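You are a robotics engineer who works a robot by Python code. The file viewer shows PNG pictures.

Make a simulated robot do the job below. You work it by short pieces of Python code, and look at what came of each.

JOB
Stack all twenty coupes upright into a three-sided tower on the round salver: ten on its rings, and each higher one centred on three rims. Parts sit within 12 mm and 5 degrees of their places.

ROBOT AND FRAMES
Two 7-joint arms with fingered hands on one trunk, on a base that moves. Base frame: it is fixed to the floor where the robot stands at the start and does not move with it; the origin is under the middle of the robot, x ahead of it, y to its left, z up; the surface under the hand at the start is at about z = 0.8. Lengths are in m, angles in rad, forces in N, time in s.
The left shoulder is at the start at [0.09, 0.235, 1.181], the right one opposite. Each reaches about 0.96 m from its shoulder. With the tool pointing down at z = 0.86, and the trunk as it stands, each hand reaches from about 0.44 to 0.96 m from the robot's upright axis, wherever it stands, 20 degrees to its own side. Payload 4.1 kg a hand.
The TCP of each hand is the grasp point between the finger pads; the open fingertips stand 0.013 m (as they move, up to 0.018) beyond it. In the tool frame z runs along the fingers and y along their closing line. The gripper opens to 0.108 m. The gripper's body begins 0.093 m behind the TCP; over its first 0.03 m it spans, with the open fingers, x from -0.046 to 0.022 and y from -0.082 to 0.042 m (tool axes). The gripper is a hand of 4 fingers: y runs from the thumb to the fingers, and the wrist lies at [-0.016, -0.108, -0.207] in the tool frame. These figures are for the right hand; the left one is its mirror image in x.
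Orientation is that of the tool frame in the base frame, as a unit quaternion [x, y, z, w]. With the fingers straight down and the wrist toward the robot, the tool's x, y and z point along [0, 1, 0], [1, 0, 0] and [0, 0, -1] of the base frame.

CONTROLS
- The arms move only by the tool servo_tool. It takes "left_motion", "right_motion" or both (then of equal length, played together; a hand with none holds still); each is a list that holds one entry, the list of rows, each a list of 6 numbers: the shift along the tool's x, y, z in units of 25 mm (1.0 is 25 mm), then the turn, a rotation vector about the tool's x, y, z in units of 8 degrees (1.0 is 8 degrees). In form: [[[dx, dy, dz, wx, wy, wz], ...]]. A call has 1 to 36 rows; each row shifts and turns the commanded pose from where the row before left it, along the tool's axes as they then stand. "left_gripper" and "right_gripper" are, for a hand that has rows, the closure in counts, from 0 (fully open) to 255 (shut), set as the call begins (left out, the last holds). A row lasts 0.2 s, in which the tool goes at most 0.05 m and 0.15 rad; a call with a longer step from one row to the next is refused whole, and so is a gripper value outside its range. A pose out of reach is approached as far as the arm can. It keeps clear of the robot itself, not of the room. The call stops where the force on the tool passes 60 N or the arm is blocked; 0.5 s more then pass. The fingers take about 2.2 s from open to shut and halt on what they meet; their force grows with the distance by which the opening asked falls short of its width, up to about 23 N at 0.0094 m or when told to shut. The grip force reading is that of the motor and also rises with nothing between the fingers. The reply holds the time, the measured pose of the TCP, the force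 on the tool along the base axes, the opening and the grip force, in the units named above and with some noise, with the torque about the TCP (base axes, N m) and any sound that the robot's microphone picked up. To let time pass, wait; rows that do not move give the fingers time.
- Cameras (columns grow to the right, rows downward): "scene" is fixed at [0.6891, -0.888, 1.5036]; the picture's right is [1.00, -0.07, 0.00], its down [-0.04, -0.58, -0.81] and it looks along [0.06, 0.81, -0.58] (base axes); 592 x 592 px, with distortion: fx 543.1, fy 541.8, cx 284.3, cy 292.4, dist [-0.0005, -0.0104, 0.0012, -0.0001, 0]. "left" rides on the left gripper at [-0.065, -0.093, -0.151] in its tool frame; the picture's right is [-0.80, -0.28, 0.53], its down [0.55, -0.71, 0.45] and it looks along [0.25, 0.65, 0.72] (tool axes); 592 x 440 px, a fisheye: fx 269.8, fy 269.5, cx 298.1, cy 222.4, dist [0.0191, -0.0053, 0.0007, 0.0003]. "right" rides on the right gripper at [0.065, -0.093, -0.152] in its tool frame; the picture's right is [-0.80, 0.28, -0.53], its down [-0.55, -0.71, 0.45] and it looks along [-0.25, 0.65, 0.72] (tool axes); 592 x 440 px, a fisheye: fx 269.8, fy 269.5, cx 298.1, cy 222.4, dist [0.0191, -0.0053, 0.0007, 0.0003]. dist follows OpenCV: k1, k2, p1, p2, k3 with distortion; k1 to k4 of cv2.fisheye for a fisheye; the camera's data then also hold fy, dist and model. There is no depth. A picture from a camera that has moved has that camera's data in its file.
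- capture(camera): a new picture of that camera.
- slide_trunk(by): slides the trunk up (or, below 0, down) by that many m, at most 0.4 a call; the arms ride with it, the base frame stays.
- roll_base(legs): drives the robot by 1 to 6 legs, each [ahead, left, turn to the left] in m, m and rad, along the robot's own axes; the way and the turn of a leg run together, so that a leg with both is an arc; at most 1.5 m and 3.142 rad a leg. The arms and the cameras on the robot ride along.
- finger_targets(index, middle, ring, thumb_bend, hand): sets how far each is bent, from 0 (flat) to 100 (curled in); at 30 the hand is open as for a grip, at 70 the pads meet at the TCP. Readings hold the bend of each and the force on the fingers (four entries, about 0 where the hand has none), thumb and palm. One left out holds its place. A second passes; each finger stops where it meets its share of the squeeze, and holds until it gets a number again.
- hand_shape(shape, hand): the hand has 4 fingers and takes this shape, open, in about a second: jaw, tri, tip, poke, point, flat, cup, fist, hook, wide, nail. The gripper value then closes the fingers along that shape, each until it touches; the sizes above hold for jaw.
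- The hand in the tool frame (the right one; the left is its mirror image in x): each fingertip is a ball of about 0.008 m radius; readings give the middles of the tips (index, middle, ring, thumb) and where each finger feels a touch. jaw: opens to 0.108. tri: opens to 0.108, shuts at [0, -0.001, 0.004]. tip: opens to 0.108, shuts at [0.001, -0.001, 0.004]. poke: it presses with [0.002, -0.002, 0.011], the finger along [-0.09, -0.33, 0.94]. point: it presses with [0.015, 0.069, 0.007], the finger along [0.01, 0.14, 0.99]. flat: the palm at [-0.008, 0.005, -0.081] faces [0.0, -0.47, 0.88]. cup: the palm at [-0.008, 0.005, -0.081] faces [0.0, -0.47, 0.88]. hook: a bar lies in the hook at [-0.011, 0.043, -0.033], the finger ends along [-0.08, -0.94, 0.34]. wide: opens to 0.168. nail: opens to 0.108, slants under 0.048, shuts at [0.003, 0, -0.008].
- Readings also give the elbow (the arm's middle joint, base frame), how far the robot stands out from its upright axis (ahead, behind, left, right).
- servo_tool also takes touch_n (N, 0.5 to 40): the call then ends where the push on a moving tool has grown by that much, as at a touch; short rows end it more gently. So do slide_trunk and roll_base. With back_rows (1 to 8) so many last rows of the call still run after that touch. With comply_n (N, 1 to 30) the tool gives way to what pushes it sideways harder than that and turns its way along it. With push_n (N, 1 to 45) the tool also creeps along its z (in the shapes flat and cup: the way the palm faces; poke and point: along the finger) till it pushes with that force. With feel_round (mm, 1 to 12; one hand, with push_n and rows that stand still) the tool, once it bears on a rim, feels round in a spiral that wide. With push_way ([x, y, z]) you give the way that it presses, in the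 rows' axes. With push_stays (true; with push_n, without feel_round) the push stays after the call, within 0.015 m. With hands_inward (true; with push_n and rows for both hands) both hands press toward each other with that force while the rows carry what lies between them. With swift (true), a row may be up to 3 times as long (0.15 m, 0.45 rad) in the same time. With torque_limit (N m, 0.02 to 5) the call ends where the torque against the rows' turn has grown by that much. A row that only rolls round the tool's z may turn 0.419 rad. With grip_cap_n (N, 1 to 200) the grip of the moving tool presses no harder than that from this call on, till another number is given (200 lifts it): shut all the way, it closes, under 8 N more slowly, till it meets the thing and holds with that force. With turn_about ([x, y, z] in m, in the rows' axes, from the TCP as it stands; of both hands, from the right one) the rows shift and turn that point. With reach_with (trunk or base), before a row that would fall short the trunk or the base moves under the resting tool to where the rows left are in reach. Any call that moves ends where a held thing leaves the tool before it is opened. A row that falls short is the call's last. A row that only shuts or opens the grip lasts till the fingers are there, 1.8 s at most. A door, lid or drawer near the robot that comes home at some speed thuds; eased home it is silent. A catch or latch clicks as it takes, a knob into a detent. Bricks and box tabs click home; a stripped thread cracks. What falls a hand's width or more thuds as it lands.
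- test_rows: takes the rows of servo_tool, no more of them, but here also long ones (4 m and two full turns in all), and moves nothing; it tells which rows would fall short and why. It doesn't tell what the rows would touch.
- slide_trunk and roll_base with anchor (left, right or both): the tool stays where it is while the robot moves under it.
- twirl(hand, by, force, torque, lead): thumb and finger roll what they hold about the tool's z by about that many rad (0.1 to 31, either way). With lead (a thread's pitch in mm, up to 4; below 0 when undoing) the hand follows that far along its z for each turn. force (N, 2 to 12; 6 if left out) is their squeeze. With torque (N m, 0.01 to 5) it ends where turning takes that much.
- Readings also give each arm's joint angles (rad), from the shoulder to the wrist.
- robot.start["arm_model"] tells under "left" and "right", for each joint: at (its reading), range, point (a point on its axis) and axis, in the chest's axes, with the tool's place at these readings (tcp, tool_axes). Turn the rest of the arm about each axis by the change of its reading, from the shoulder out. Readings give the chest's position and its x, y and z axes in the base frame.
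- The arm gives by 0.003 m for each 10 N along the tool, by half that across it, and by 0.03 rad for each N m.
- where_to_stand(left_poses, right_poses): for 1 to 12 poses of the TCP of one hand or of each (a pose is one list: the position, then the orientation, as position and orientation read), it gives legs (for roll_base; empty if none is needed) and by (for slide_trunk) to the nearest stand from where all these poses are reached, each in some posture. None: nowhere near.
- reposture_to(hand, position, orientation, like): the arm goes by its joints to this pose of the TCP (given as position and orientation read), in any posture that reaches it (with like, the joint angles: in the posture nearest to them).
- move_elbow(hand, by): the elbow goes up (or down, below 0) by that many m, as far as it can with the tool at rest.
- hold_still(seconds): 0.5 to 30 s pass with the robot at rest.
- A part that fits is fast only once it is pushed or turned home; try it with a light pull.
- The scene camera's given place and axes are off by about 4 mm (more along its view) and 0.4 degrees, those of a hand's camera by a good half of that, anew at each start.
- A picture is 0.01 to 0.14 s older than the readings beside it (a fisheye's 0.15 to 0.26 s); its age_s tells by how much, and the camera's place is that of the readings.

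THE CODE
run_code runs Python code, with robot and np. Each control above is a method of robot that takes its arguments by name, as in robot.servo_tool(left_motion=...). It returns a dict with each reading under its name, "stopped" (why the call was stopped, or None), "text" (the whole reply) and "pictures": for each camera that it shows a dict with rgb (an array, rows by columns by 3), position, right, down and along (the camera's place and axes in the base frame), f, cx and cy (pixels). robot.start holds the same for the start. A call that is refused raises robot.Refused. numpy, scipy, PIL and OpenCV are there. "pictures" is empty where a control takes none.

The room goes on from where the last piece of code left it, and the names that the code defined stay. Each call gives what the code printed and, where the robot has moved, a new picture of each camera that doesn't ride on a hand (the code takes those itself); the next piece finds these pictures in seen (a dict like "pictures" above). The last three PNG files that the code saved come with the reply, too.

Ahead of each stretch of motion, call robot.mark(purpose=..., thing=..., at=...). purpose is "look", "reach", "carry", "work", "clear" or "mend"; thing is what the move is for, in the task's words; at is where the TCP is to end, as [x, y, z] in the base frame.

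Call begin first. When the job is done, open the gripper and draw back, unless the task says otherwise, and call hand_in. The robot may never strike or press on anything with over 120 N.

Request:
begin()

```text
The code runs in /workdir/runs/start0.
time: 0.0
left_position: [0.6452, 0.1942, 1.0766]
left_orientation: [0.707, 0.707, -0.001, -0.002]
left_contact_force: [-0.5, 0.2, -0.5]
left_wrist_torque: [-0.01, -0.02, 0.01]
left_opening: 0.1076
left_gripper_force: 0.1
left_shape: jaw
left_bend: [30.0, 30.0, 30.0, 30.0]
left_finger forces: [0.0, 0.0, 0.0, 0.0, 0.0, 0.0]
left_fingertips: [[-0.0089, 0.0611, 0.0046], [0.0103, 0.0612, 0.0042], [0.0282, 0.0619, -0.0002], [0.0068, -0.0611, 0.0023]]
left_joint angles: [1.182, 1.026, -0.826, 2.133, 1.021, -1.639, 1.223]
left_elbow: [0.3775, 0.4919, 1.1608]
right_position: [0.545, -0.2587, 1.0878]
right_orientation: [0.708, 0.706, -0.001, -0.001]
right_contact_force: [0.4, 0.2, -0.3]
right_wrist_torque: [0.01, -0.01, -0.03]
right_opening: 0.108
right_gripper_force: 0.1
right_shape: jaw
right_bend: [30.0, 30.0, 30.0, 30.0]
right_finger forces: [0.0, 0.0, 0.1, 0.0, 0.1, 0.0]
right_fingertips: [[0.0092, 0.0614, 0.0049], [-0.0104, 0.0619, 0.004], [-0.0278, 0.0616, 0.0001], [-0.0067, -0.0608, 0.003]]
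right_joint angles: [1.014, 1.241, -0.433, 2.075, -1.92, 1.677, -2.244]
right_elbow: [0.3029, -0.5534, 1.1728]
trunk travel left (down, up): [-0.675, 0.265]
robot x, y, heading: [-0.0011, -0.0013, -0.004]
stands out: [0.728, 0.289, 0.565, 0.636]
chest position: [0.0044, -0.0003, 1.1691]
chest axes: [[1.0, 0.0, -0.0041], [0.0, 1.0, 0.0004], [0.0041, -0.0004, 1.0]]
at 0 s; pictures: scene
```

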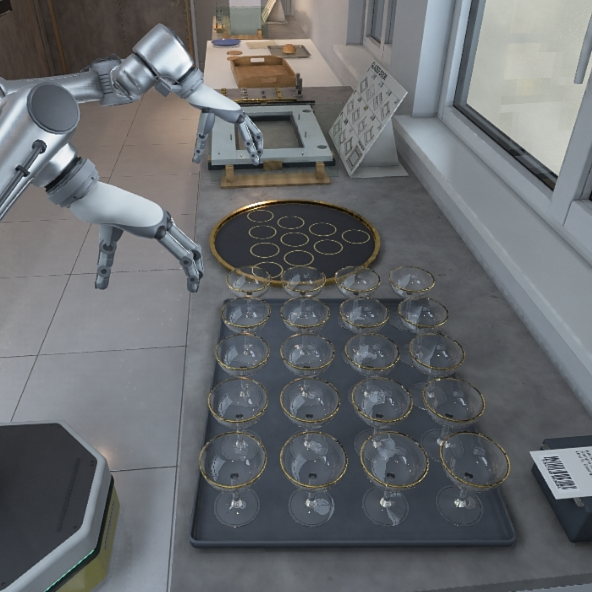

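```python
import os, json
from PIL import Image
print(robot.start.keys())
print(robot.start['arm_model'])
print(robot.start['text'])
for c in ['scene','left','right']:
    r=robot.capture(camera=c)
    p=r['pictures'][c]
    print(c,{k:(v if k!='rgb' else v.shape) for k,v in p.items()})
    im=Image.fromarray(p['rgb'])
    im.resize((im.width*2,im.height*2),Image.LANCZOS).save(f'{c}0.png')
    globals()[c+'0']=p
print(r['text'])
print(os.listdir('.'))
```

```text
dict_keys(['stopped', 'text', 'time', 'left_position', 'left_orientation', 'left_contact_force', 'left_wrist_torque', 'left_opening', 'left_gripper_force', 'left_shape', 'left_bend', 'left_finger forces', 'left_fingertips', 'left_joint angles', 'left_elbow', 'right_position', 'right_orientation', 'right_contact_force', 'right_wrist_torque', 'right_opening', 'right_gripper_force', 'right_shape', 'right_bend', 'right_finger forces', 'right_fingertips', 'right_joint angles', 'right_elbow', 'trunk travel left (down, up)', 'robot x, y, heading', 'stands out', 'chest position', 'chest axes', 'pictures', 'arm_model'])
{'left': {'at': [1.18211, 1.02625, -0.82589, 2.13332, 1.02119, -1.63886, 1.22313], 'range': [[-1.15192, 2.96706], [-0.40143, 2.56563], [-2.56563, 2.56563], [0.03491, 2.51327], [-2.86234, 2.86234], [-2.00713, 2.00713], [-3.00197, 3.00197]], 'point': [[0.0652, 0.1661, 0.0005], [0.0853, 0.2357, 0.0135], [0.1648, 0.3182, 0.0052], [0.3727, 0.49, -0.0058], [0.4273, 0.399, 0.0243], [0.5274, 0.2108, 0.1201], [0.5608, 0.2108, 0.0764]], 'axis': [[0.0012, -0.9555, -0.2952], [0.3754, -0.2731, 0.8857], [-0.6922, -0.7181, 0.0719], [0.1419, -0.2332, -0.962], [-0.2294, 0.9377, -0.2611], [-0.747, -0.3415, -0.5704], [-0.607, 0.0003, 0.7947]], 'slides': [False, False, False, False, False, False, False], 'tcp': [0.637, 0.1945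, -0.0861], 'tool_axes': [[-0.0005, 1.0, -0.0008], [1.0, 0.0005, 0.0065], [0.0065, -0.0008, -1.0]]}, 'right': {'at': [1.01404, 1.24006, -0.43354, 2.07467, -1.92021, 1.67656, -2.24467], 'range': [[-1.15192, 2.96706], [-0.40143, 2.56563], [-2.56563, 2.56563], [0.03491, 2.51327], [-2.86234, 2.86234], [-2.00713, 2.00713], [-3.00197, 3.00197]], 'point': [[0.0652, -0.1652, 0.0006], [0.0837, -0.2358, 0.0105], [0.1412, -0.335, 0.004], [0.2996, -0.5535, 0.0045], [0.3704, -0.4889, 0.0591], [0.4261, -0.2738, 0.1315], [0.4595, -0.2738, 0.0878]], 'axis': [[-0.0012, -0.9552, 0.2959], [-0.5251, -0.2512, -0.8131], [0.5009, -0.8637, -0.0566], [-0.4038, -0.291, 0.8673], [0.4286, 0.7774, 0.4604], [-0.6211, 0.6236, -0.4747], [0.6072, -0.0001, -0.7945]], 'slides': [False, False, False, False, False, False, False], 'tcp': [0.5357, -0.2576, -0.0748], 'tool_axes': [[-0.0004, 1.0, -0.0004], [1.0, 0.0004, 0.0068], [0.0068, -0.0004, -1.0]]}}
time: 0.0
left_position: [0.6452, 0.1942, 1.0766]
left_orientation: [0.707, 0.707, -0.001, -0.002]
left_contact_force: [-0.5, 0.2, -0.5]
left_wrist_torque: [-0.01, -0.02, 0.01]
left_opening: 0.1076
left_gripper_force: 0.1
left_shape: jaw
left_bend: [30.0, 30.0, 30.0, 30.0]
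left_finger forces: [0.0, 0.0, 0.0, 0.0, 0.0, 0.0]
left_fingertips: [[-0.0089, 0.0611, 0.0046], [0.0103, 0.0612, 0.0042], [0.0282, 0.0619, -0.0002], [0.0068, -0.0611, 0.0023]]
left_joint angles: [1.182, 1.026, -0.826, 2.133, 1.021, -1.639, 1.223]
left_elbow: [0.3775, 0.4919, 1.1608]
right_position: [0.545, -0.2587, 1.0878]
right_orientation: [0.708, 0.706, -0.001, -0.001]
right_contact_force: [0.4, 0.2, -0.3]
right_wrist_torque: [0.01, -0.01, -0.03]
right_opening: 0.108
right_gripper_force: 0.1
right_shape: jaw
right_bend: [30.0, 30.0, 30.0, 30.0]
right_finger forces: [0.0, 0.0, 0.1, 0.0, 0.1, 0.0]
right_fingertips: [[0.0092, 0.0614, 0.0049], [-0.0104, 0.0619, 0.004], [-0.0278, 0.0616, 0.0001], [-0.0067, -0.0608, 0.003]]
right_joint angles: [1.014, 1.241, -0.433, 2.075, -1.92, 1.677, -2.244]
right_elbow: [0.3029, -0.5534, 1.1728]
trunk travel left (down, up): [-0.675, 0.265]
robot x, y, heading: [-0.0011, -0.0013, -0.004]
stands out: [0.728, 0.289, 0.565, 0.636]
chest position: [0.0044, -0.0003, 1.1691]
chest axes: [[1.0, 0.0, -0.0041], [0.0, 1.0, 0.0004], [0.0041, -0.0004, 1.0]]
scene {'position': array([ 0.6891, -0.888 ,  1.5036]), 'right': array([ 0.9973, -0.0734,  0.    ]), 'down': array([-0.0428, -0.5813, -0.8126]), 'along': array([ 0.0597,  0.8104, -0.5829]), 'f': 543.1, 'cx': 284.3, 'cy': 292.4, 'fy': 541.8, 'dist': array([-0.0005, -0.0104,  0.0012, -0.0001,  0.    ]), 'model': 'radial', 'age_s': 0.024, 'rgb': (592, 592, 3)}
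left {'position': array([0.552 , 0.129 , 1.2278]), 'right': array([-0.2818, -0.7989, -0.5313]), 'down': array([-0.7066,  0.5474, -0.4483]), 'along': array([ 0.649 ,  0.2492, -0.7188]), 'f': 269.8, 'cx': 298.1, 'cy': 222.4, 'fy': 269.5, 'dist': array([ 0.0191, -0.0053,  0.0007,  0.0003]), 'model': 'fisheye', 'age_s': 0.179, 'rgb': (440, 592, 3)}
right {'position': array([ 0.4518, -0.1943,  1.2403]), 'right': array([ 0.2836, -0.7977,  0.5323]), 'down': array([-0.7058, -0.5493, -0.4472]), 'along': array([ 0.6492, -0.2489, -0.7188]), 'f': 269.8, 'cx': 298.1, 'cy': 222.4, 'fy': 269.5, 'dist': array([ 0.0191, -0.0053,  0.0007,  0.0003]), 'model': 'fisheye', 'age_s': 0.194, 'rgb': (440, 592, 3)}
taken
['now.json', '.link', 'left0.png', '.new', '.mark', '.shown', 'right0.png', 'scene0.png', 'printed.txt', 'pics']
at 0 s; pictures: scene0.png, left0.png, right0.png
```

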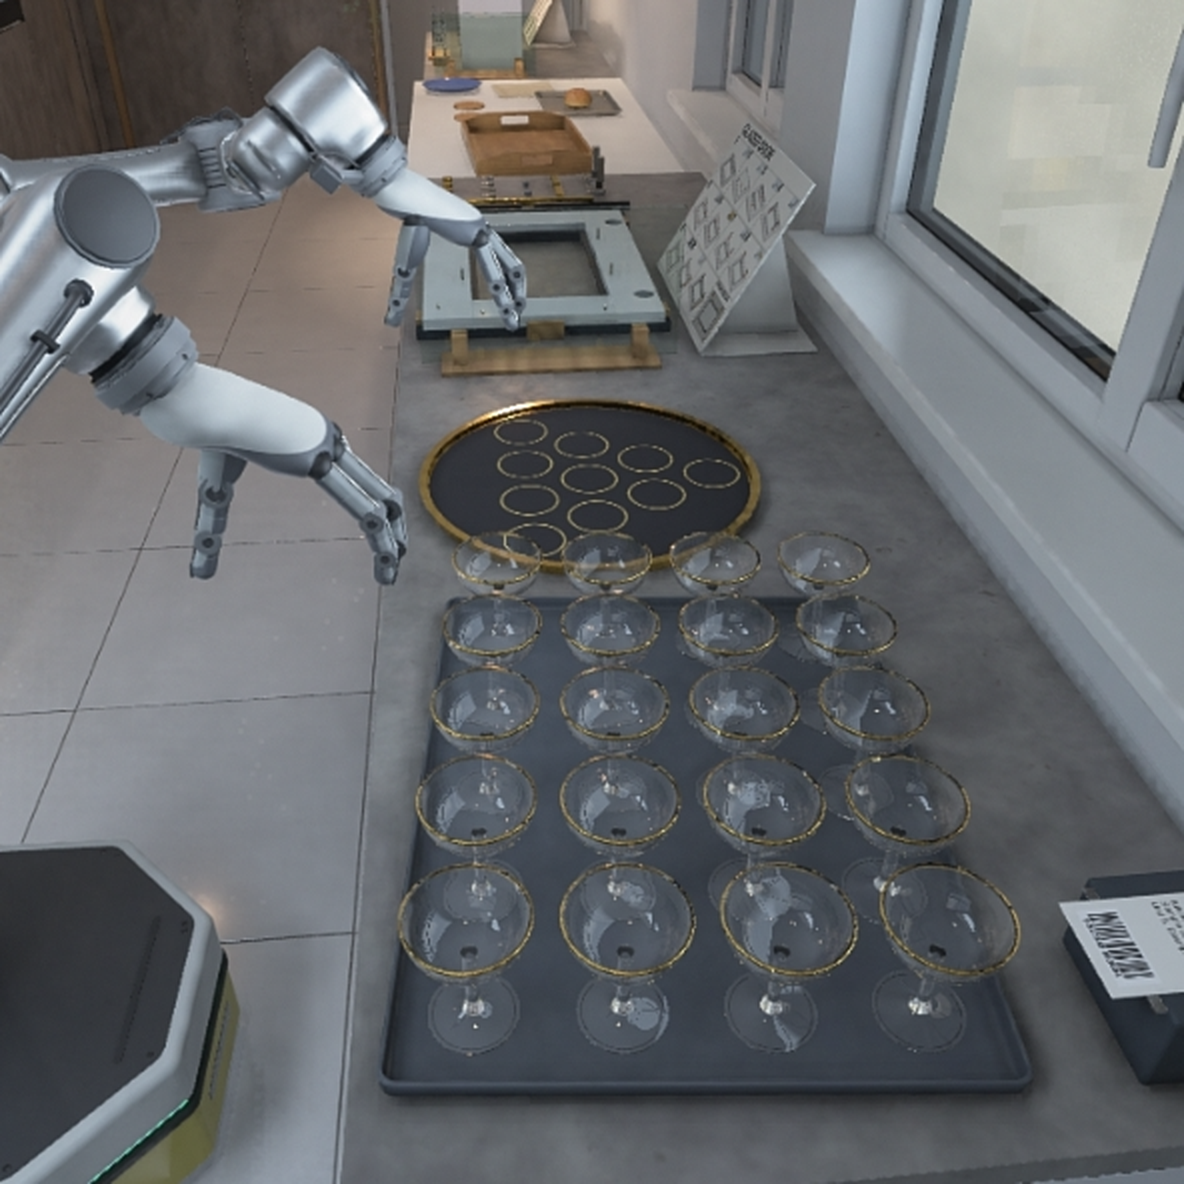

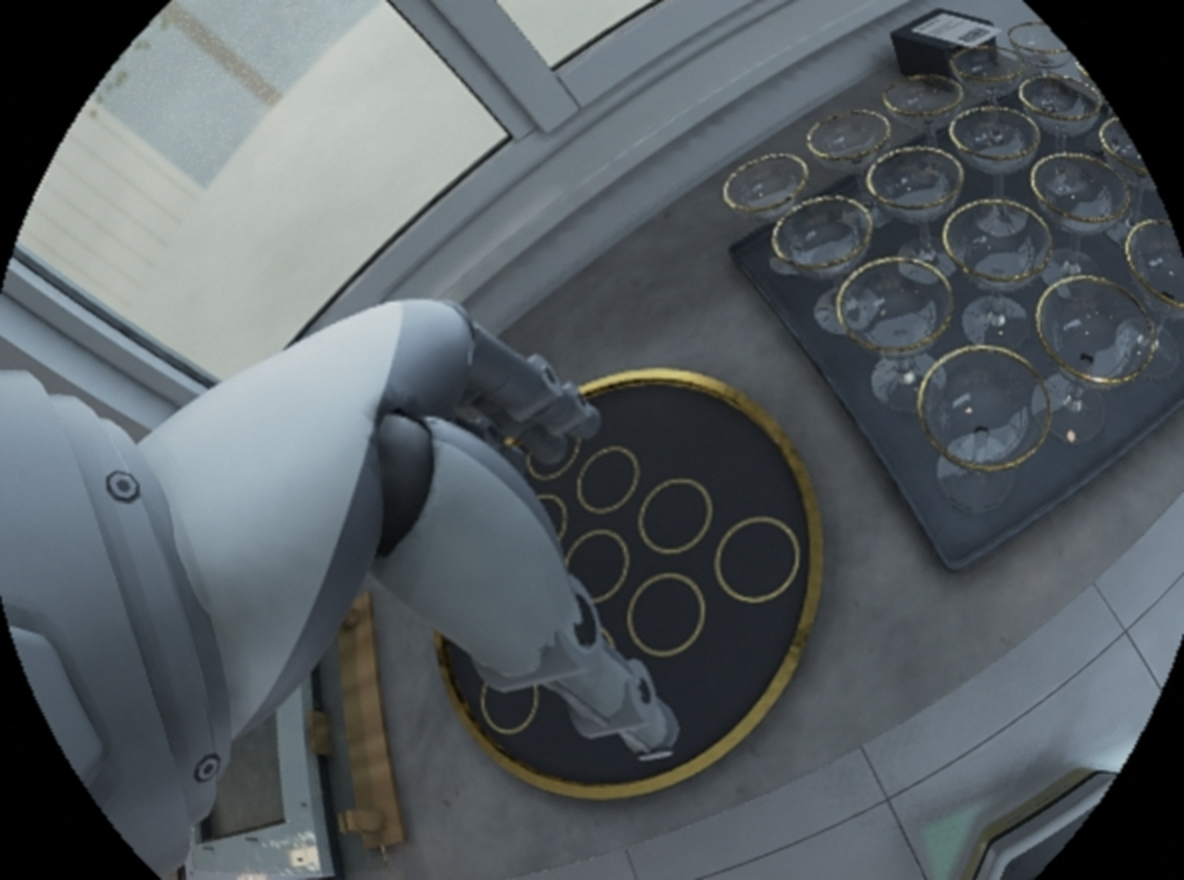

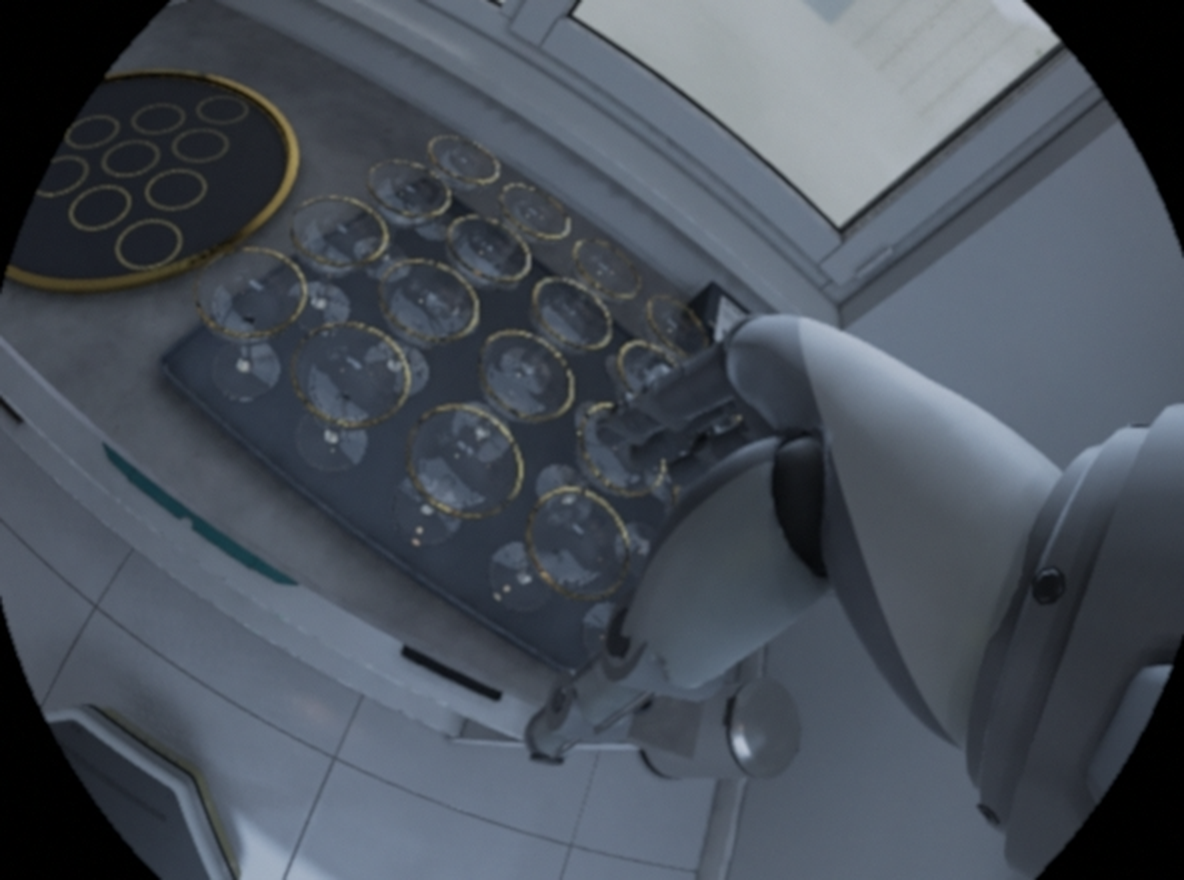

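```python
import cv2
from scipy.spatial.transform import Rotation as Rot
from scipy.optimize import least_squares
from scipy import ndimage as ndi
def grab(c,n=1):
    ps=[robot.capture(camera=c)['pictures'][c] for i in range(n)]
    p=dict(ps[-1])
    p['img']=np.mean([q['rgb'].astype(float) for q in ps],0)
    for k in ['position','right','down','along']:
        p[k]=np.mean([q[k] for q in ps],0)
    return p
def camR(p):
    M=np.array([p['right'],p['down'],p['along']]); u,s,vt=np.linalg.svd(M); return u@vt
def proj(p,X,corr=None):
    X=np.atleast_2d(X); R=camR(p)
    Y=(X-p['position'])@R.T
    if corr is None: corr=p.get('corr')
    if corr is not None:
        Y=Rot.from_rotvec(corr[3:]).apply(Y-corr[:3])
    d=p['dist']
    if p['model']=='fisheye':
        r=np.hypot(Y[:,0],Y[:,1])+1e-12; th=np.arctan2(r,Y[:,2])
        td=th*(1+d[0]*th**2+d[1]*th**4+d[2]*th**6+d[3]*th**8)
        x=Y[:,0]/r*td; y=Y[:,1]/r*td
    else:
        a=Y[:,0]/Y[:,2]; b=Y[:,1]/Y[:,2]; r2=a*a+b*b
        k=1+d[0]*r2+d[1]*r2**2+d[4]*r2**3
        x=a*k+2*d[2]*a*b+d[3]*(r2+2*a*a); y=b*k+d[2]*(r2+2*b*b)+2*d[3]*a*b
    return np.c_[p['f']*x+p['cx'],p['fy']*y+p['cy']]
def ray(p,uv,corr=None):
    uv=np.atleast_2d(np.array(uv,float)); d=p['dist']
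    x=(uv[:,0]-p['cx'])/p['f']; y=(uv[:,1]-p['cy'])/p['fy']
    if p['model']=='fisheye':
        td=np.hypot(x,y)+1e-12; th=td.copy()
        for i in range(10): th=td/(1+d[0]*th**2+d[1]*th**4+d[2]*th**6+d[3]*th**8)
        Y=np.c_[x/td*np.sin(th),y/td*np.sin(th),np.cos(th)]
    else:
        a,b=x.copy(),y.copy()
        for i in range(10):
            r2=a*a+b*b;k=1+d[0]*r2+d[1]*r2**2+d[4]*r2**3
            a=(x-2*d[2]*a*b-d[3]*(r2+2*a*a))/k; b=(y-d[2]*(r2+2*b*b)-2*d[3]*a*b)/k
        Y=np.c_[a,b,np.ones_like(a)]; Y/=np.linalg.norm(Y,axis=1)[:,None]
    R=camR(p); o=p['position'].copy()
    if corr is None: corr=p.get('corr')
    if corr is not None:
        Y=Rot.from_rotvec(corr[3:]).inv().apply(Y); o=o+corr[:3]@R
    return o,Y@R
def onz(p,uv,z,corr=None):
    o,D=ray(p,uv,corr); return o+D*((z-o[2])/D[:,2])[:,None]
def tri(obs):
    A=np.zeros((3,3));b=np.zeros(3)
    for p,uv in obs:
        o,D=ray(p,uv);d=D[0];M=np.eye(3)-np.outer(d,d);A+=M;b+=M@o
    X=np.linalg.solve(A,b)
    return X,[np.round(proj(p,X)[0]-uv,1) for p,uv in obs]
def crop(p,box,s,name,pts=None,gain=1.0):
    img=p['img'] if 'img' in p else p['rgb']
    x0,y0,x1,y1=box
    a=np.clip(img[y0:y1,x0:x1]*gain,0,255).astype(np.uint8)
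    a=cv2.resize(a,None,fx=s,fy=s,interpolation=cv2.INTER_CUBIC)
    if pts is not None:
        for col,P in pts:
            for u,v in P:
                cv2.circle(a,(int(round((u-x0+.5)*s-.5)),int(round((v-y0+.5)*s-.5))),1,col,-1)
    if name: Image.fromarray(a).save(name)
    return a
S0=grab('scene',8);L0=grab('left',8);R0=grab('right',8)
crop(S0,(180,370,360,550),6,'a.png',gain=1.4)
crop(S0,(195,185,455,345),5,'b.png',gain=1.4)
crop(L0,(350,0,592,290),4,'c.png',gain=1.6)
print(tri([(S0,(589/2,479/2)),(L0,(596/2,566/2)),(R0,(131/2,158/2))]))
print(tri([(S0,(535/2,540/2)),(L0,(757/2,559/2)),(R0,(149/2,245/2))]))
print(tri([(S0,(711/2,473/2)),(R0,(222/2,109/2))]))
print(tri([(S0,(497/2,558/2)),(L0,(985/2,407/2)),(R0,(251/2,293/2))]))
print(tri([(S0,(823/2,558/2)),(L0,(766/2,183/2)),(R0,(464/2,160/2))]))
print(tri([(S0,(467/2,919/2)),(R0,(628/2,690/2))]))
```

```text
(array([0.80502872, 0.32434668, 0.80031907]), [array([ 0.1, -0.6]), array([-0. ,  0.4]), array([0.4, 0.5])])
(array([0.72745731, 0.182535  , 0.80078243]), [array([-0.3,  0. ]), array([-0.3,  0.4]), array([ 0.6, -0.2])])
(array([0.96526027, 0.33000787, 0.79983899]), [array([ 0.2, -0.8]), array([-0. ,  0.7])])
(array([ 0.68262004, -0.00861   ,  0.9065238 ]), [array([-0.6,  0.3]), array([-0.4,  0.1]), array([ 0.5, -0.5])])
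(array([ 1.00196014, -0.03032629,  0.90725652]), [array([ 0.2, -0.5]), array([0.3, 0.6]), array([0.3, 0. ])])
(array([ 0.61976053, -0.41901183,  0.87210305]), [array([-24.9,  10.4]), array([  2.6, -21.2])])
at 0 s; pictures: a.png, b.png, c.png
```

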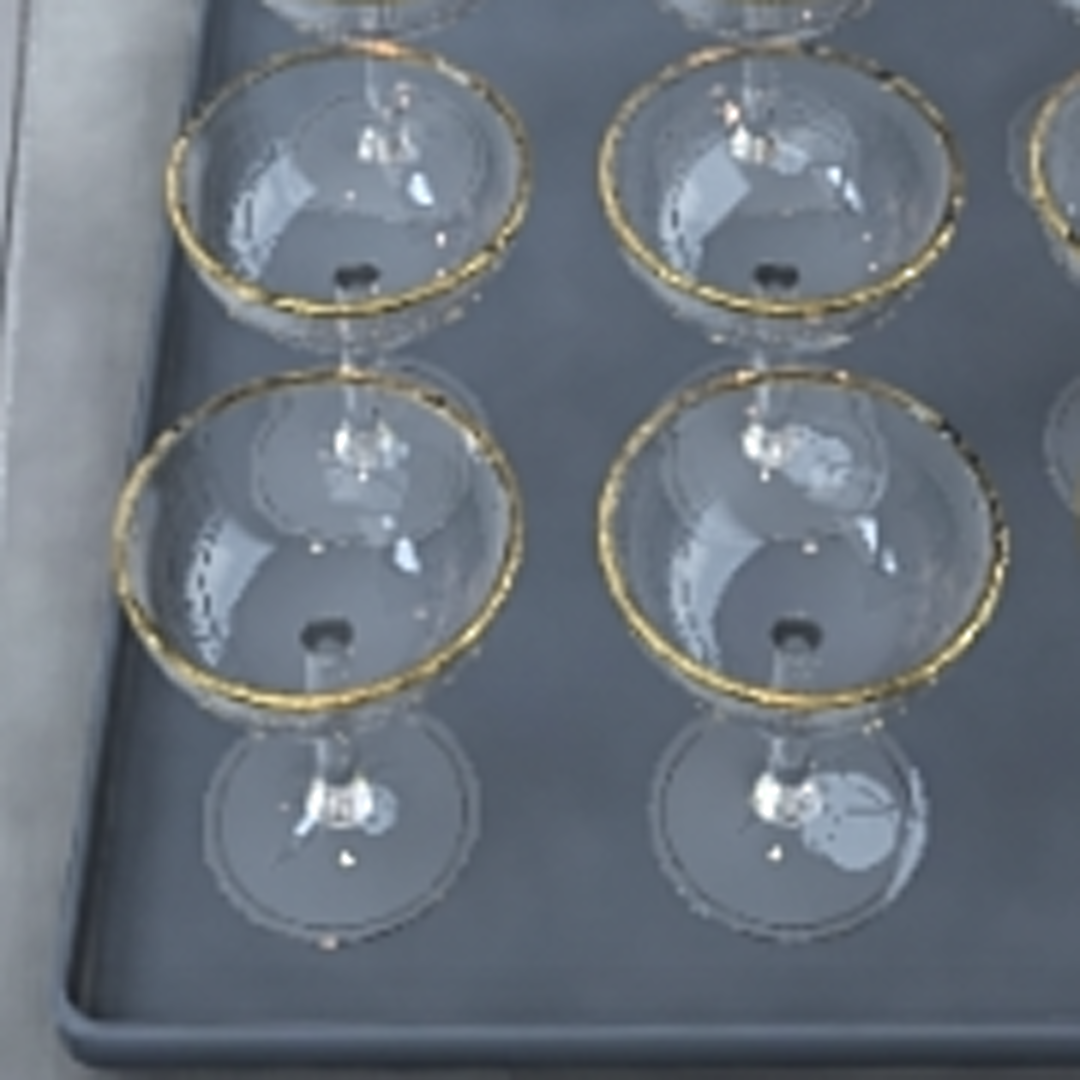

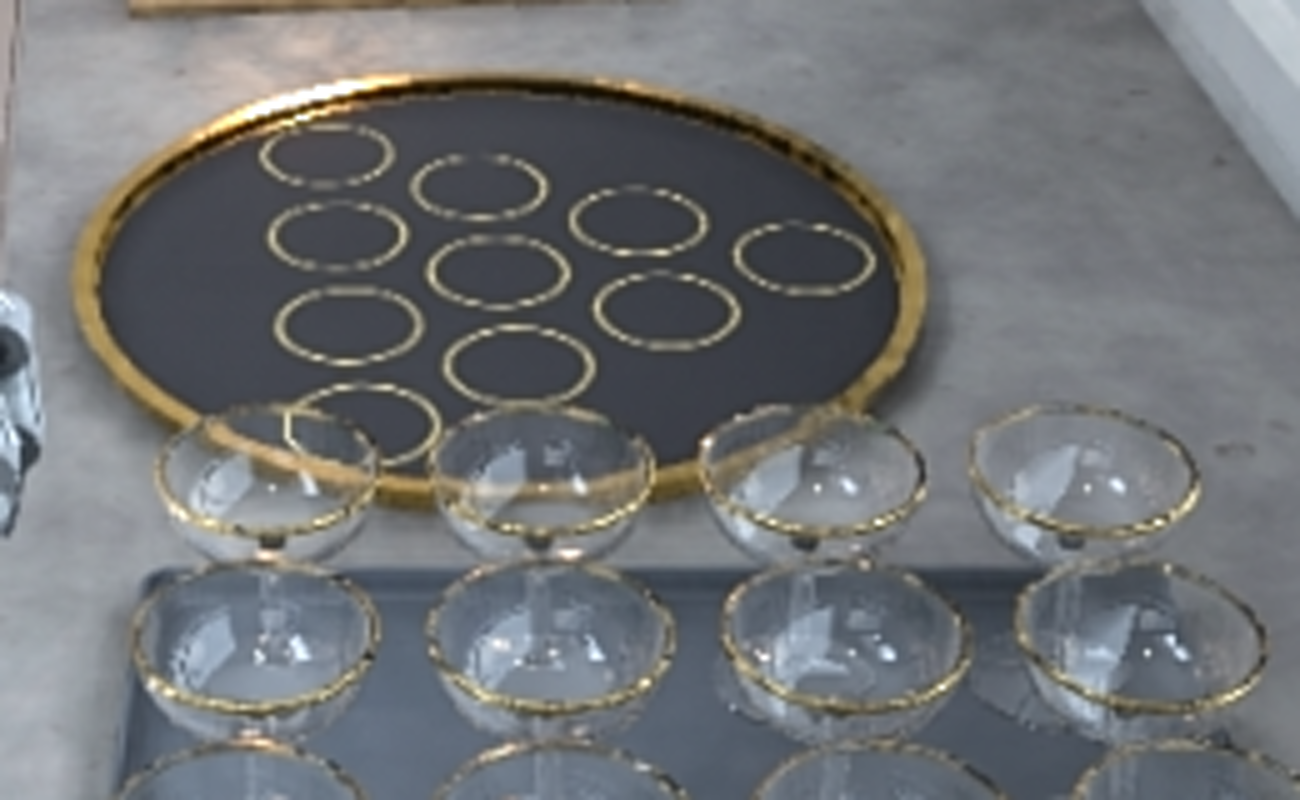

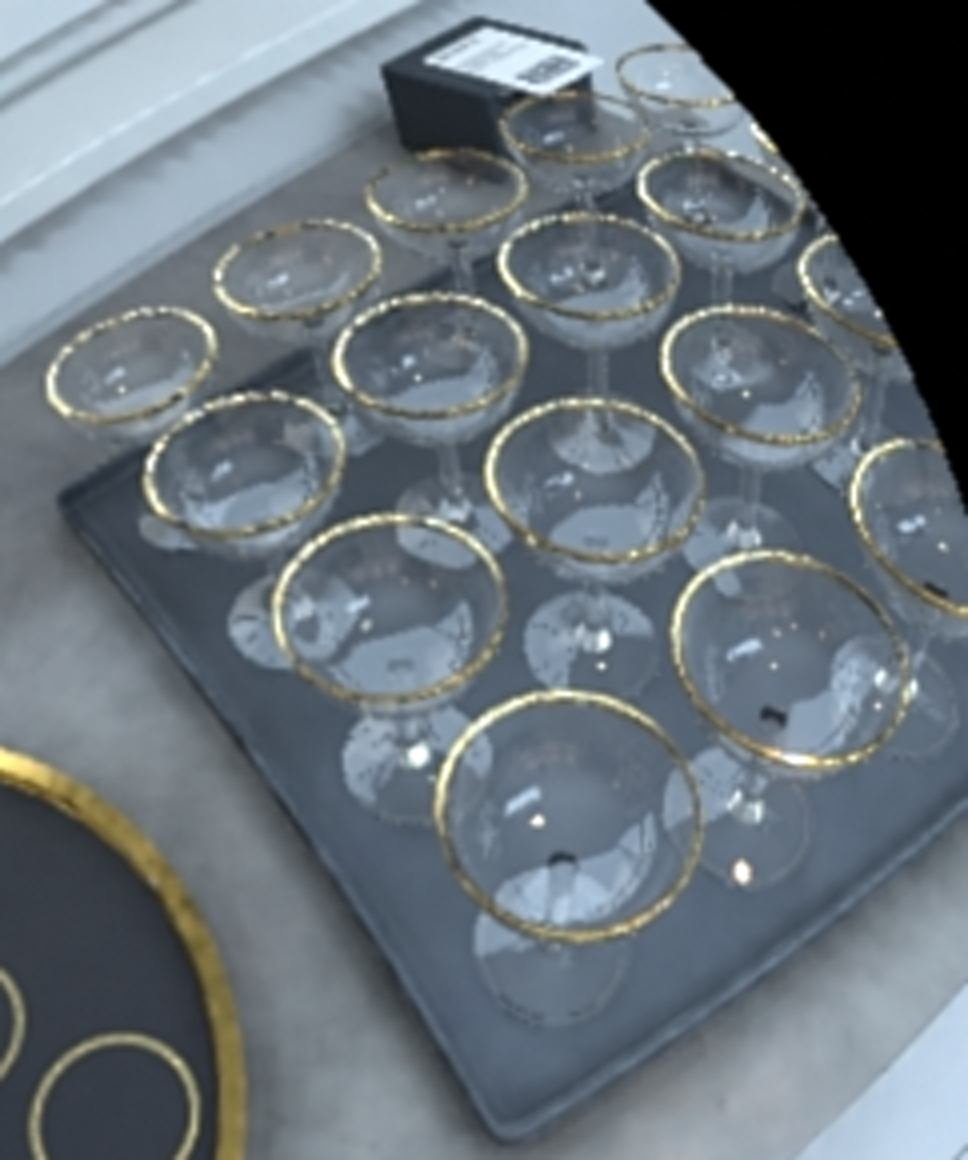

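```python
def gold(p):
    if 'gold' not in p:
        im=p['img'] if 'img' in p else p['rgb'].astype(float)
        g=(im[...,0]+im[...,1])/2-im[...,2]*0.85
        p['gold']=g
    return p['gold']
def circ(c,r,a,n=None):
    if n is None:
        return np.c_[c[0]+r*np.cos(a),c[1]+r*np.sin(a),np.full(len(a),c[2])]
    n=np.array(n,float);n/=np.linalg.norm(n); e1=np.array([1,0,0.])-n[0]*n;e1/=np.linalg.norm(e1);e2=np.cross(n,e1)
    return np.array(c)+r*(np.outer(np.cos(a),e1)+np.outer(np.sin(a),e2))
def edges(p,c,r,corr=None,W=3.0,N=72,thr=5,n=None):
    g=gold(p); a=np.linspace(0,2*np.pi,N,endpoint=False)
    uv=proj(p,circ(c,r,a,n),corr); t=proj(p,circ(c,r,a+1e-3,n),corr)-uv; t/=np.linalg.norm(t,axis=1)[:,None]
    nn=np.c_[t[:,1],-t[:,0]]
    s=np.arange(-W-2,W+2.01,0.25)
    prof=0
    for o in (-0.7,0,0.7):
        P=uv[:,None,:]+s[None,:,None]*nn[:,None,:]+o*t[:,None,:]
        prof=prof+ndi.map_coordinates(g,[P[...,1],P[...,0]],order=1,mode='nearest')/3
    out=[]
    H,Wd=g.shape
    for i in range(N):
        if not(5<uv[i,0]<Wd-5 and 5<uv[i,1]<H-5): continue
        pr=prof[i]; k=8+np.argmax(pr[8:-8])
        lo=max(0,k-12);hi=min(len(pr),k+13)
        base=max(pr[lo:k+1].min(),pr[k:hi].min())
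        if pr[k]-base<thr: continue
        w=np.clip(pr[lo:hi]-base-0.3*(pr[k]-base),0,None)
        sc=(w*s[lo:hi]).sum()/w.sum()
        out.append([a[i],*(uv[i]+sc*nn[i]),*nn[i]])
    return np.array(out).reshape(-1,5)
def eres(p,c,r,E,corr=None,n=None):
    return ((proj(p,circ(c,r,E[:,0],n),corr)-E[:,1:3])*E[:,3:5]).sum(1)
rimpx=[[(497,558),(607,558),(715,558),(823,558)],[(492,624),(610,624),(728,625),(846,625)],[(485,702),(614,703),(743,704),(873,704)],[(476,799),(620,799),(764,799),(908,799)],[(467,919),(627,920),(789,919),(949,920)]]
rims=np.array([onz(S0,np.array(q)/2-.25,0.907)[0] for row in rimpx for q in row])
ringpx=[(520,432),(525,464),(529,500),(535,540),(581,445),(589,479),(597,517),(645,458),(656,494),(711,473)]
rings=np.array([onz(S0,np.array(q)/2-.25,0.800)[0] for q in ringpx])
cams=[S0,L0,R0]
corrs=np.zeros((3,6)); Rr,Rg=0.044,0.036; zr,zg=0.907,0.80
sig=np.array([[.003,.003,.004,.005,.005,.005],[.0018,.0018,.002,.003,.003,.003],[.0018,.0018,.002,.003,.003,.003]])
def unpack(x):
    return x[:18].reshape(3,6),np.c_[x[18:58].reshape(20,2),np.full(20,x[78])],np.c_[x[58:78].reshape(10,2),np.full(10,x[79])],x[80],x[81]
x=np.r_[corrs.ravel(),rims[:,:2].ravel(),rings[:,:2].ravel(),zr,zg,Rr,Rg]
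for it,W in enumerate([3,2,1.5,1.5]):
    corrs,rims,rings,Rr,Rg=unpack(x)
    obs=[]
    for ci,p in enumerate(cams):
        for k in range(30):
            c=rims[k] if k<20 else rings[k-20]; r=Rr if k<20 else Rg
            E=edges(p,c,r,corrs[ci],W)
            if len(E)>25: obs.append((ci,k,E))
    def f(x):
        corrs,rims,rings,Rr,Rg=unpack(x)
        o=[eres(cams[ci],rims[k] if k<20 else rings[k-20],Rr if k<20 else Rg,E,corrs[ci]) for ci,k,E in obs]
        return np.r_[np.concatenate(o),(corrs/sig).ravel()*0.7]
    s=least_squares(f,x,loss='soft_l1',f_scale=0.5,x_scale=0.001,max_nfev=15);x=s.x
    print(it,len(obs),np.median(np.abs(s.fun)),x[78:])
corrs,rims,rings,Rr,Rg=unpack(x)
np.set_printoptions(precision=4,suppress=True,linewidth=150)
print(corrs);print(rims);print(rings)
print([(ci,k,len(E),round(float(np.median(np.abs(eres(cams[ci],rims[k] if k<20 else rings[k-20],Rr if k<20 else Rg,E,corrs[ci])))),2)) for ci,k,E in obs])
```

```text
0 79 0.13728427175014596 [0.91256681 0.80688414 0.04318816 0.03462378]
1 78 0.11548990894897518 [0.91263314 0.80708624 0.04327275 0.03473354]
2 78 0.11485941240193258 [0.91267465 0.80726406 0.04326449 0.03471687]
3 78 0.11439263632639415 [0.91267903 0.8072885  0.04326302 0.03471502]
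[[-0.0036 -0.0015 -0.0032 -0.0011 -0.0015  0.0043]
 [ 0.0008  0.0005  0.0009  0.0015 -0.0036  0.0026]
 [ 0.0003 -0.0011  0.0003  0.0001 -0.0028  0.0014]]
[[ 0.6812 -0.0087  0.9127]
 [ 0.787  -0.0155  0.9127]
 [ 0.893  -0.0225  0.9127]
 [ 0.9991 -0.0297  0.9127]
 [ 0.6741 -0.1143  0.9127]
 [ 0.78   -0.1212  0.9127]
 [ 0.8859 -0.1283  0.9127]
 [ 0.9922 -0.1354  0.9127]
 [ 0.6671 -0.22    0.9127]
 [ 0.7728 -0.2269  0.9127]
 [ 0.8788 -0.234   0.9127]
 [ 0.985  -0.241   0.9127]
 [ 0.6598 -0.3257  0.9127]
 [ 0.7657 -0.3326  0.9127]
 [ 0.8716 -0.3398  0.9127]
 [ 0.9778 -0.3471  0.9127]
 [ 0.6527 -0.4315  0.9127]
 [ 0.7587 -0.4384  0.9127]
 [ 0.8647 -0.4456  0.9127]
 [ 0.9708 -0.4529  0.9127]]
[[0.7178 0.4556 0.8073]
 [0.7204 0.3635 0.8073]
 [0.7226 0.2718 0.8073]
 [0.7248 0.1797 0.8073]
 [0.799  0.4118 0.8073]
 [0.8012 0.3198 0.8073]
 [0.8035 0.2278 0.8073]
 [0.8799 0.368  0.8073]
 [0.8822 0.276  0.8073]
 [0.9608 0.3241 0.8073]]
[(0, 0, 59, 0.23), (0, 1, 58, 0.26), (0, 2, 52, 0.19), (0, 3, 54, 0.11), (0, 4, 64, 0.17), (0, 5, 71, 0.26), (0, 6, 64, 0.18), (0, 7, 46, 0.14), (0, 8, 70, 0.19), (0, 9, 72, 0.19), (0, 10, 66, 0.15), (0, 11, 65, 0.14), (0, 12, 71, 0.15), (0, 13, 71, 0.15), (0, 14, 70, 0.12), (0, 15, 63, 0.24), (0, 16, 72, 0.16), (0, 17, 71, 0.13), (0, 18, 71, 0.15), (0, 19, 71, 0.21), (0, 20, 59, 0.13), (0, 21, 66, 0.07), (0, 22, 72, 0.08), (0, 23, 62, 0.2), (0, 24, 68, 0.07), (0, 25, 72, 0.12), (0, 26, 71, 0.07), (0, 27, 71, 0.12), (0, 28, 69, 0.05), (0, 29, 70, 0.08), (1, 0, 72, 0.08), (1, 1, 72, 0.12), (1, 2, 71, 0.16), (1, 3, 70, 0.12), (1, 4, 72, 0.13), (1, 5, 72, 0.14), (1, 6, 72, 0.11), (1, 7, 69, 0.19), (1, 8, 34, 0.12), (1, 9, 70, 0.12), (1, 10, 72, 0.1), (1, 11, 64, 0.24), (1, 13, 31, 0.1), (1, 14, 68, 0.13), (1, 15, 54, 0.24), (1, 20, 46, 0.07), (1, 22, 72, 0.06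), (1, 23, 72, 0.1), (1, 25, 55, 0.05), (1, 26, 72, 0.07), (1, 27, 28, 0.09), (1, 28, 72, 0.05), (1, 29, 40, 0.06), (2, 0, 58, 0.12), (2, 1, 61, 0.1), (2, 2, 55, 0.11), (2, 3, 62, 0.2), (2, 4, 72, 0.11), (2, 5, 72, 0.14), (2, 6, 56, 0.17), (2, 7, 66, 0.18), (2, 8, 71, 0.14), (2, 9, 68, 0.11), (2, 10, 70, 0.14), (2, 11, 65, 0.16), (2, 12, 70, 0.07), (2, 13, 52, 0.17), (2, 14, 34, 0.14), (2, 15, 60, 0.21), (2, 21, 52, 0.07), (2, 22, 72, 0.04), (2, 23, 58, 0.05), (2, 24, 72, 0.07), (2, 25, 72, 0.1), (2, 26, 72, 0.05), (2, 27, 72, 0.1), (2, 28, 72, 0.07), (2, 29, 47, 0.15)]
at 0 s; pictures: none, as the robot has not moved
```

```python
for p,c in zip(cams,corrs): p['corr']=c
# foot and profile overlay
a=np.linspace(0,2*np.pi,40,endpoint=False)
pts=[]
for k in (16,17):
    c=rims[k]
    pts.append(((255,0,0),proj(S0,circ([c[0],c[1],0.806],0.034,a))))
    pts.append(((0,255,0),proj(S0,np.array([[c[0],c[1],z] for z in np.arange(0.80,0.921,0.01)]))))
crop(S0,(190,420,355,540),7,'a.png',pts,gain=1.5)
# foot fit from hand-picked points
for k,P in ((16,[(205,835),(480,815),(335,941),(232,900),(455,890),(235,750),(455,750)]),(17,[(652,815),(928,825),(790,939),(690,900),(895,900)])):
    uv=(np.array(P)+.5)/6-.5+[180,370]
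    def g(x): 
        X=onz(S0,uv,x[0]); return np.hypot(*(X[:,:2]-rims[k,:2]).T)-x[1]
    s=least_squares(g,[0.805,0.034]);print(s.x,s.fun)
print('counter edge',onz(S0,[(171,580),(178,450),(188,300),(198,200)],0.80))
print('back edge',onz(S0,[(590,405),(500,285),(430,195)],0.80))
print('base',tri([(S0,(107,464)),(R0,(45,354))]),tri([(S0,(60,423)),(R0,(45,354))]),tri([(S0,(60,423)),(L0,(555,387))]),tri([(S0,(107,464)),(L0,(555,387))]))
print('tray',onz(S0,[(192,542),(514,541),(224,299)],0.812))
crop(R0,(0,200,300,440),4,'b.png',gain=1.6)
crop(S0,(70,150,230,310),7,'c.png',gain=1.2)
```

```text
[0.8049 0.0325] [-0.0004  0.0008 -0.0008 -0.0005  0.0013 -0.0001 -0.0003]
[0.8071 0.0331] [-0.0011  0.0008 -0.0001 -0.0002  0.0007]
counter edge [[ 0.5688 -0.5285  0.8   ]
 [ 0.5602 -0.3232  0.8   ]
 [ 0.5471  0.0807  0.8   ]
 [ 0.5408  0.5777  0.8   ]]
back edge [[ 1.2664 -0.2759  0.8   ]
 [ 1.2543  0.0922  0.8   ]
 [ 1.2318  0.5684  0.8   ]]
base (array([0.276 , 0.0781, 0.2571]), [array([ 0.6, -0.1]), array([-0.1,  0.5])]) (array([ 0.291 , -0.024 ,  0.5626]), [array([20.7, -6.7]), array([-1.4, 19.5])]) (array([ 0.3063, -0.0471,  0.562 ]), [array([25.4,  1.1]), array([13. , 16.2])]) (array([ 0.3307, -0.0647,  0.4422]), [array([-1.9, -0.2]), array([-0.8, -1.3])])
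tray [[ 0.594  -0.4859  0.812 ]
 [ 1.0248 -0.5148  0.812 ]
 [ 0.6267  0.0627  0.812 ]]
at 0 s; pictures: a.png, b.png, c.png
```

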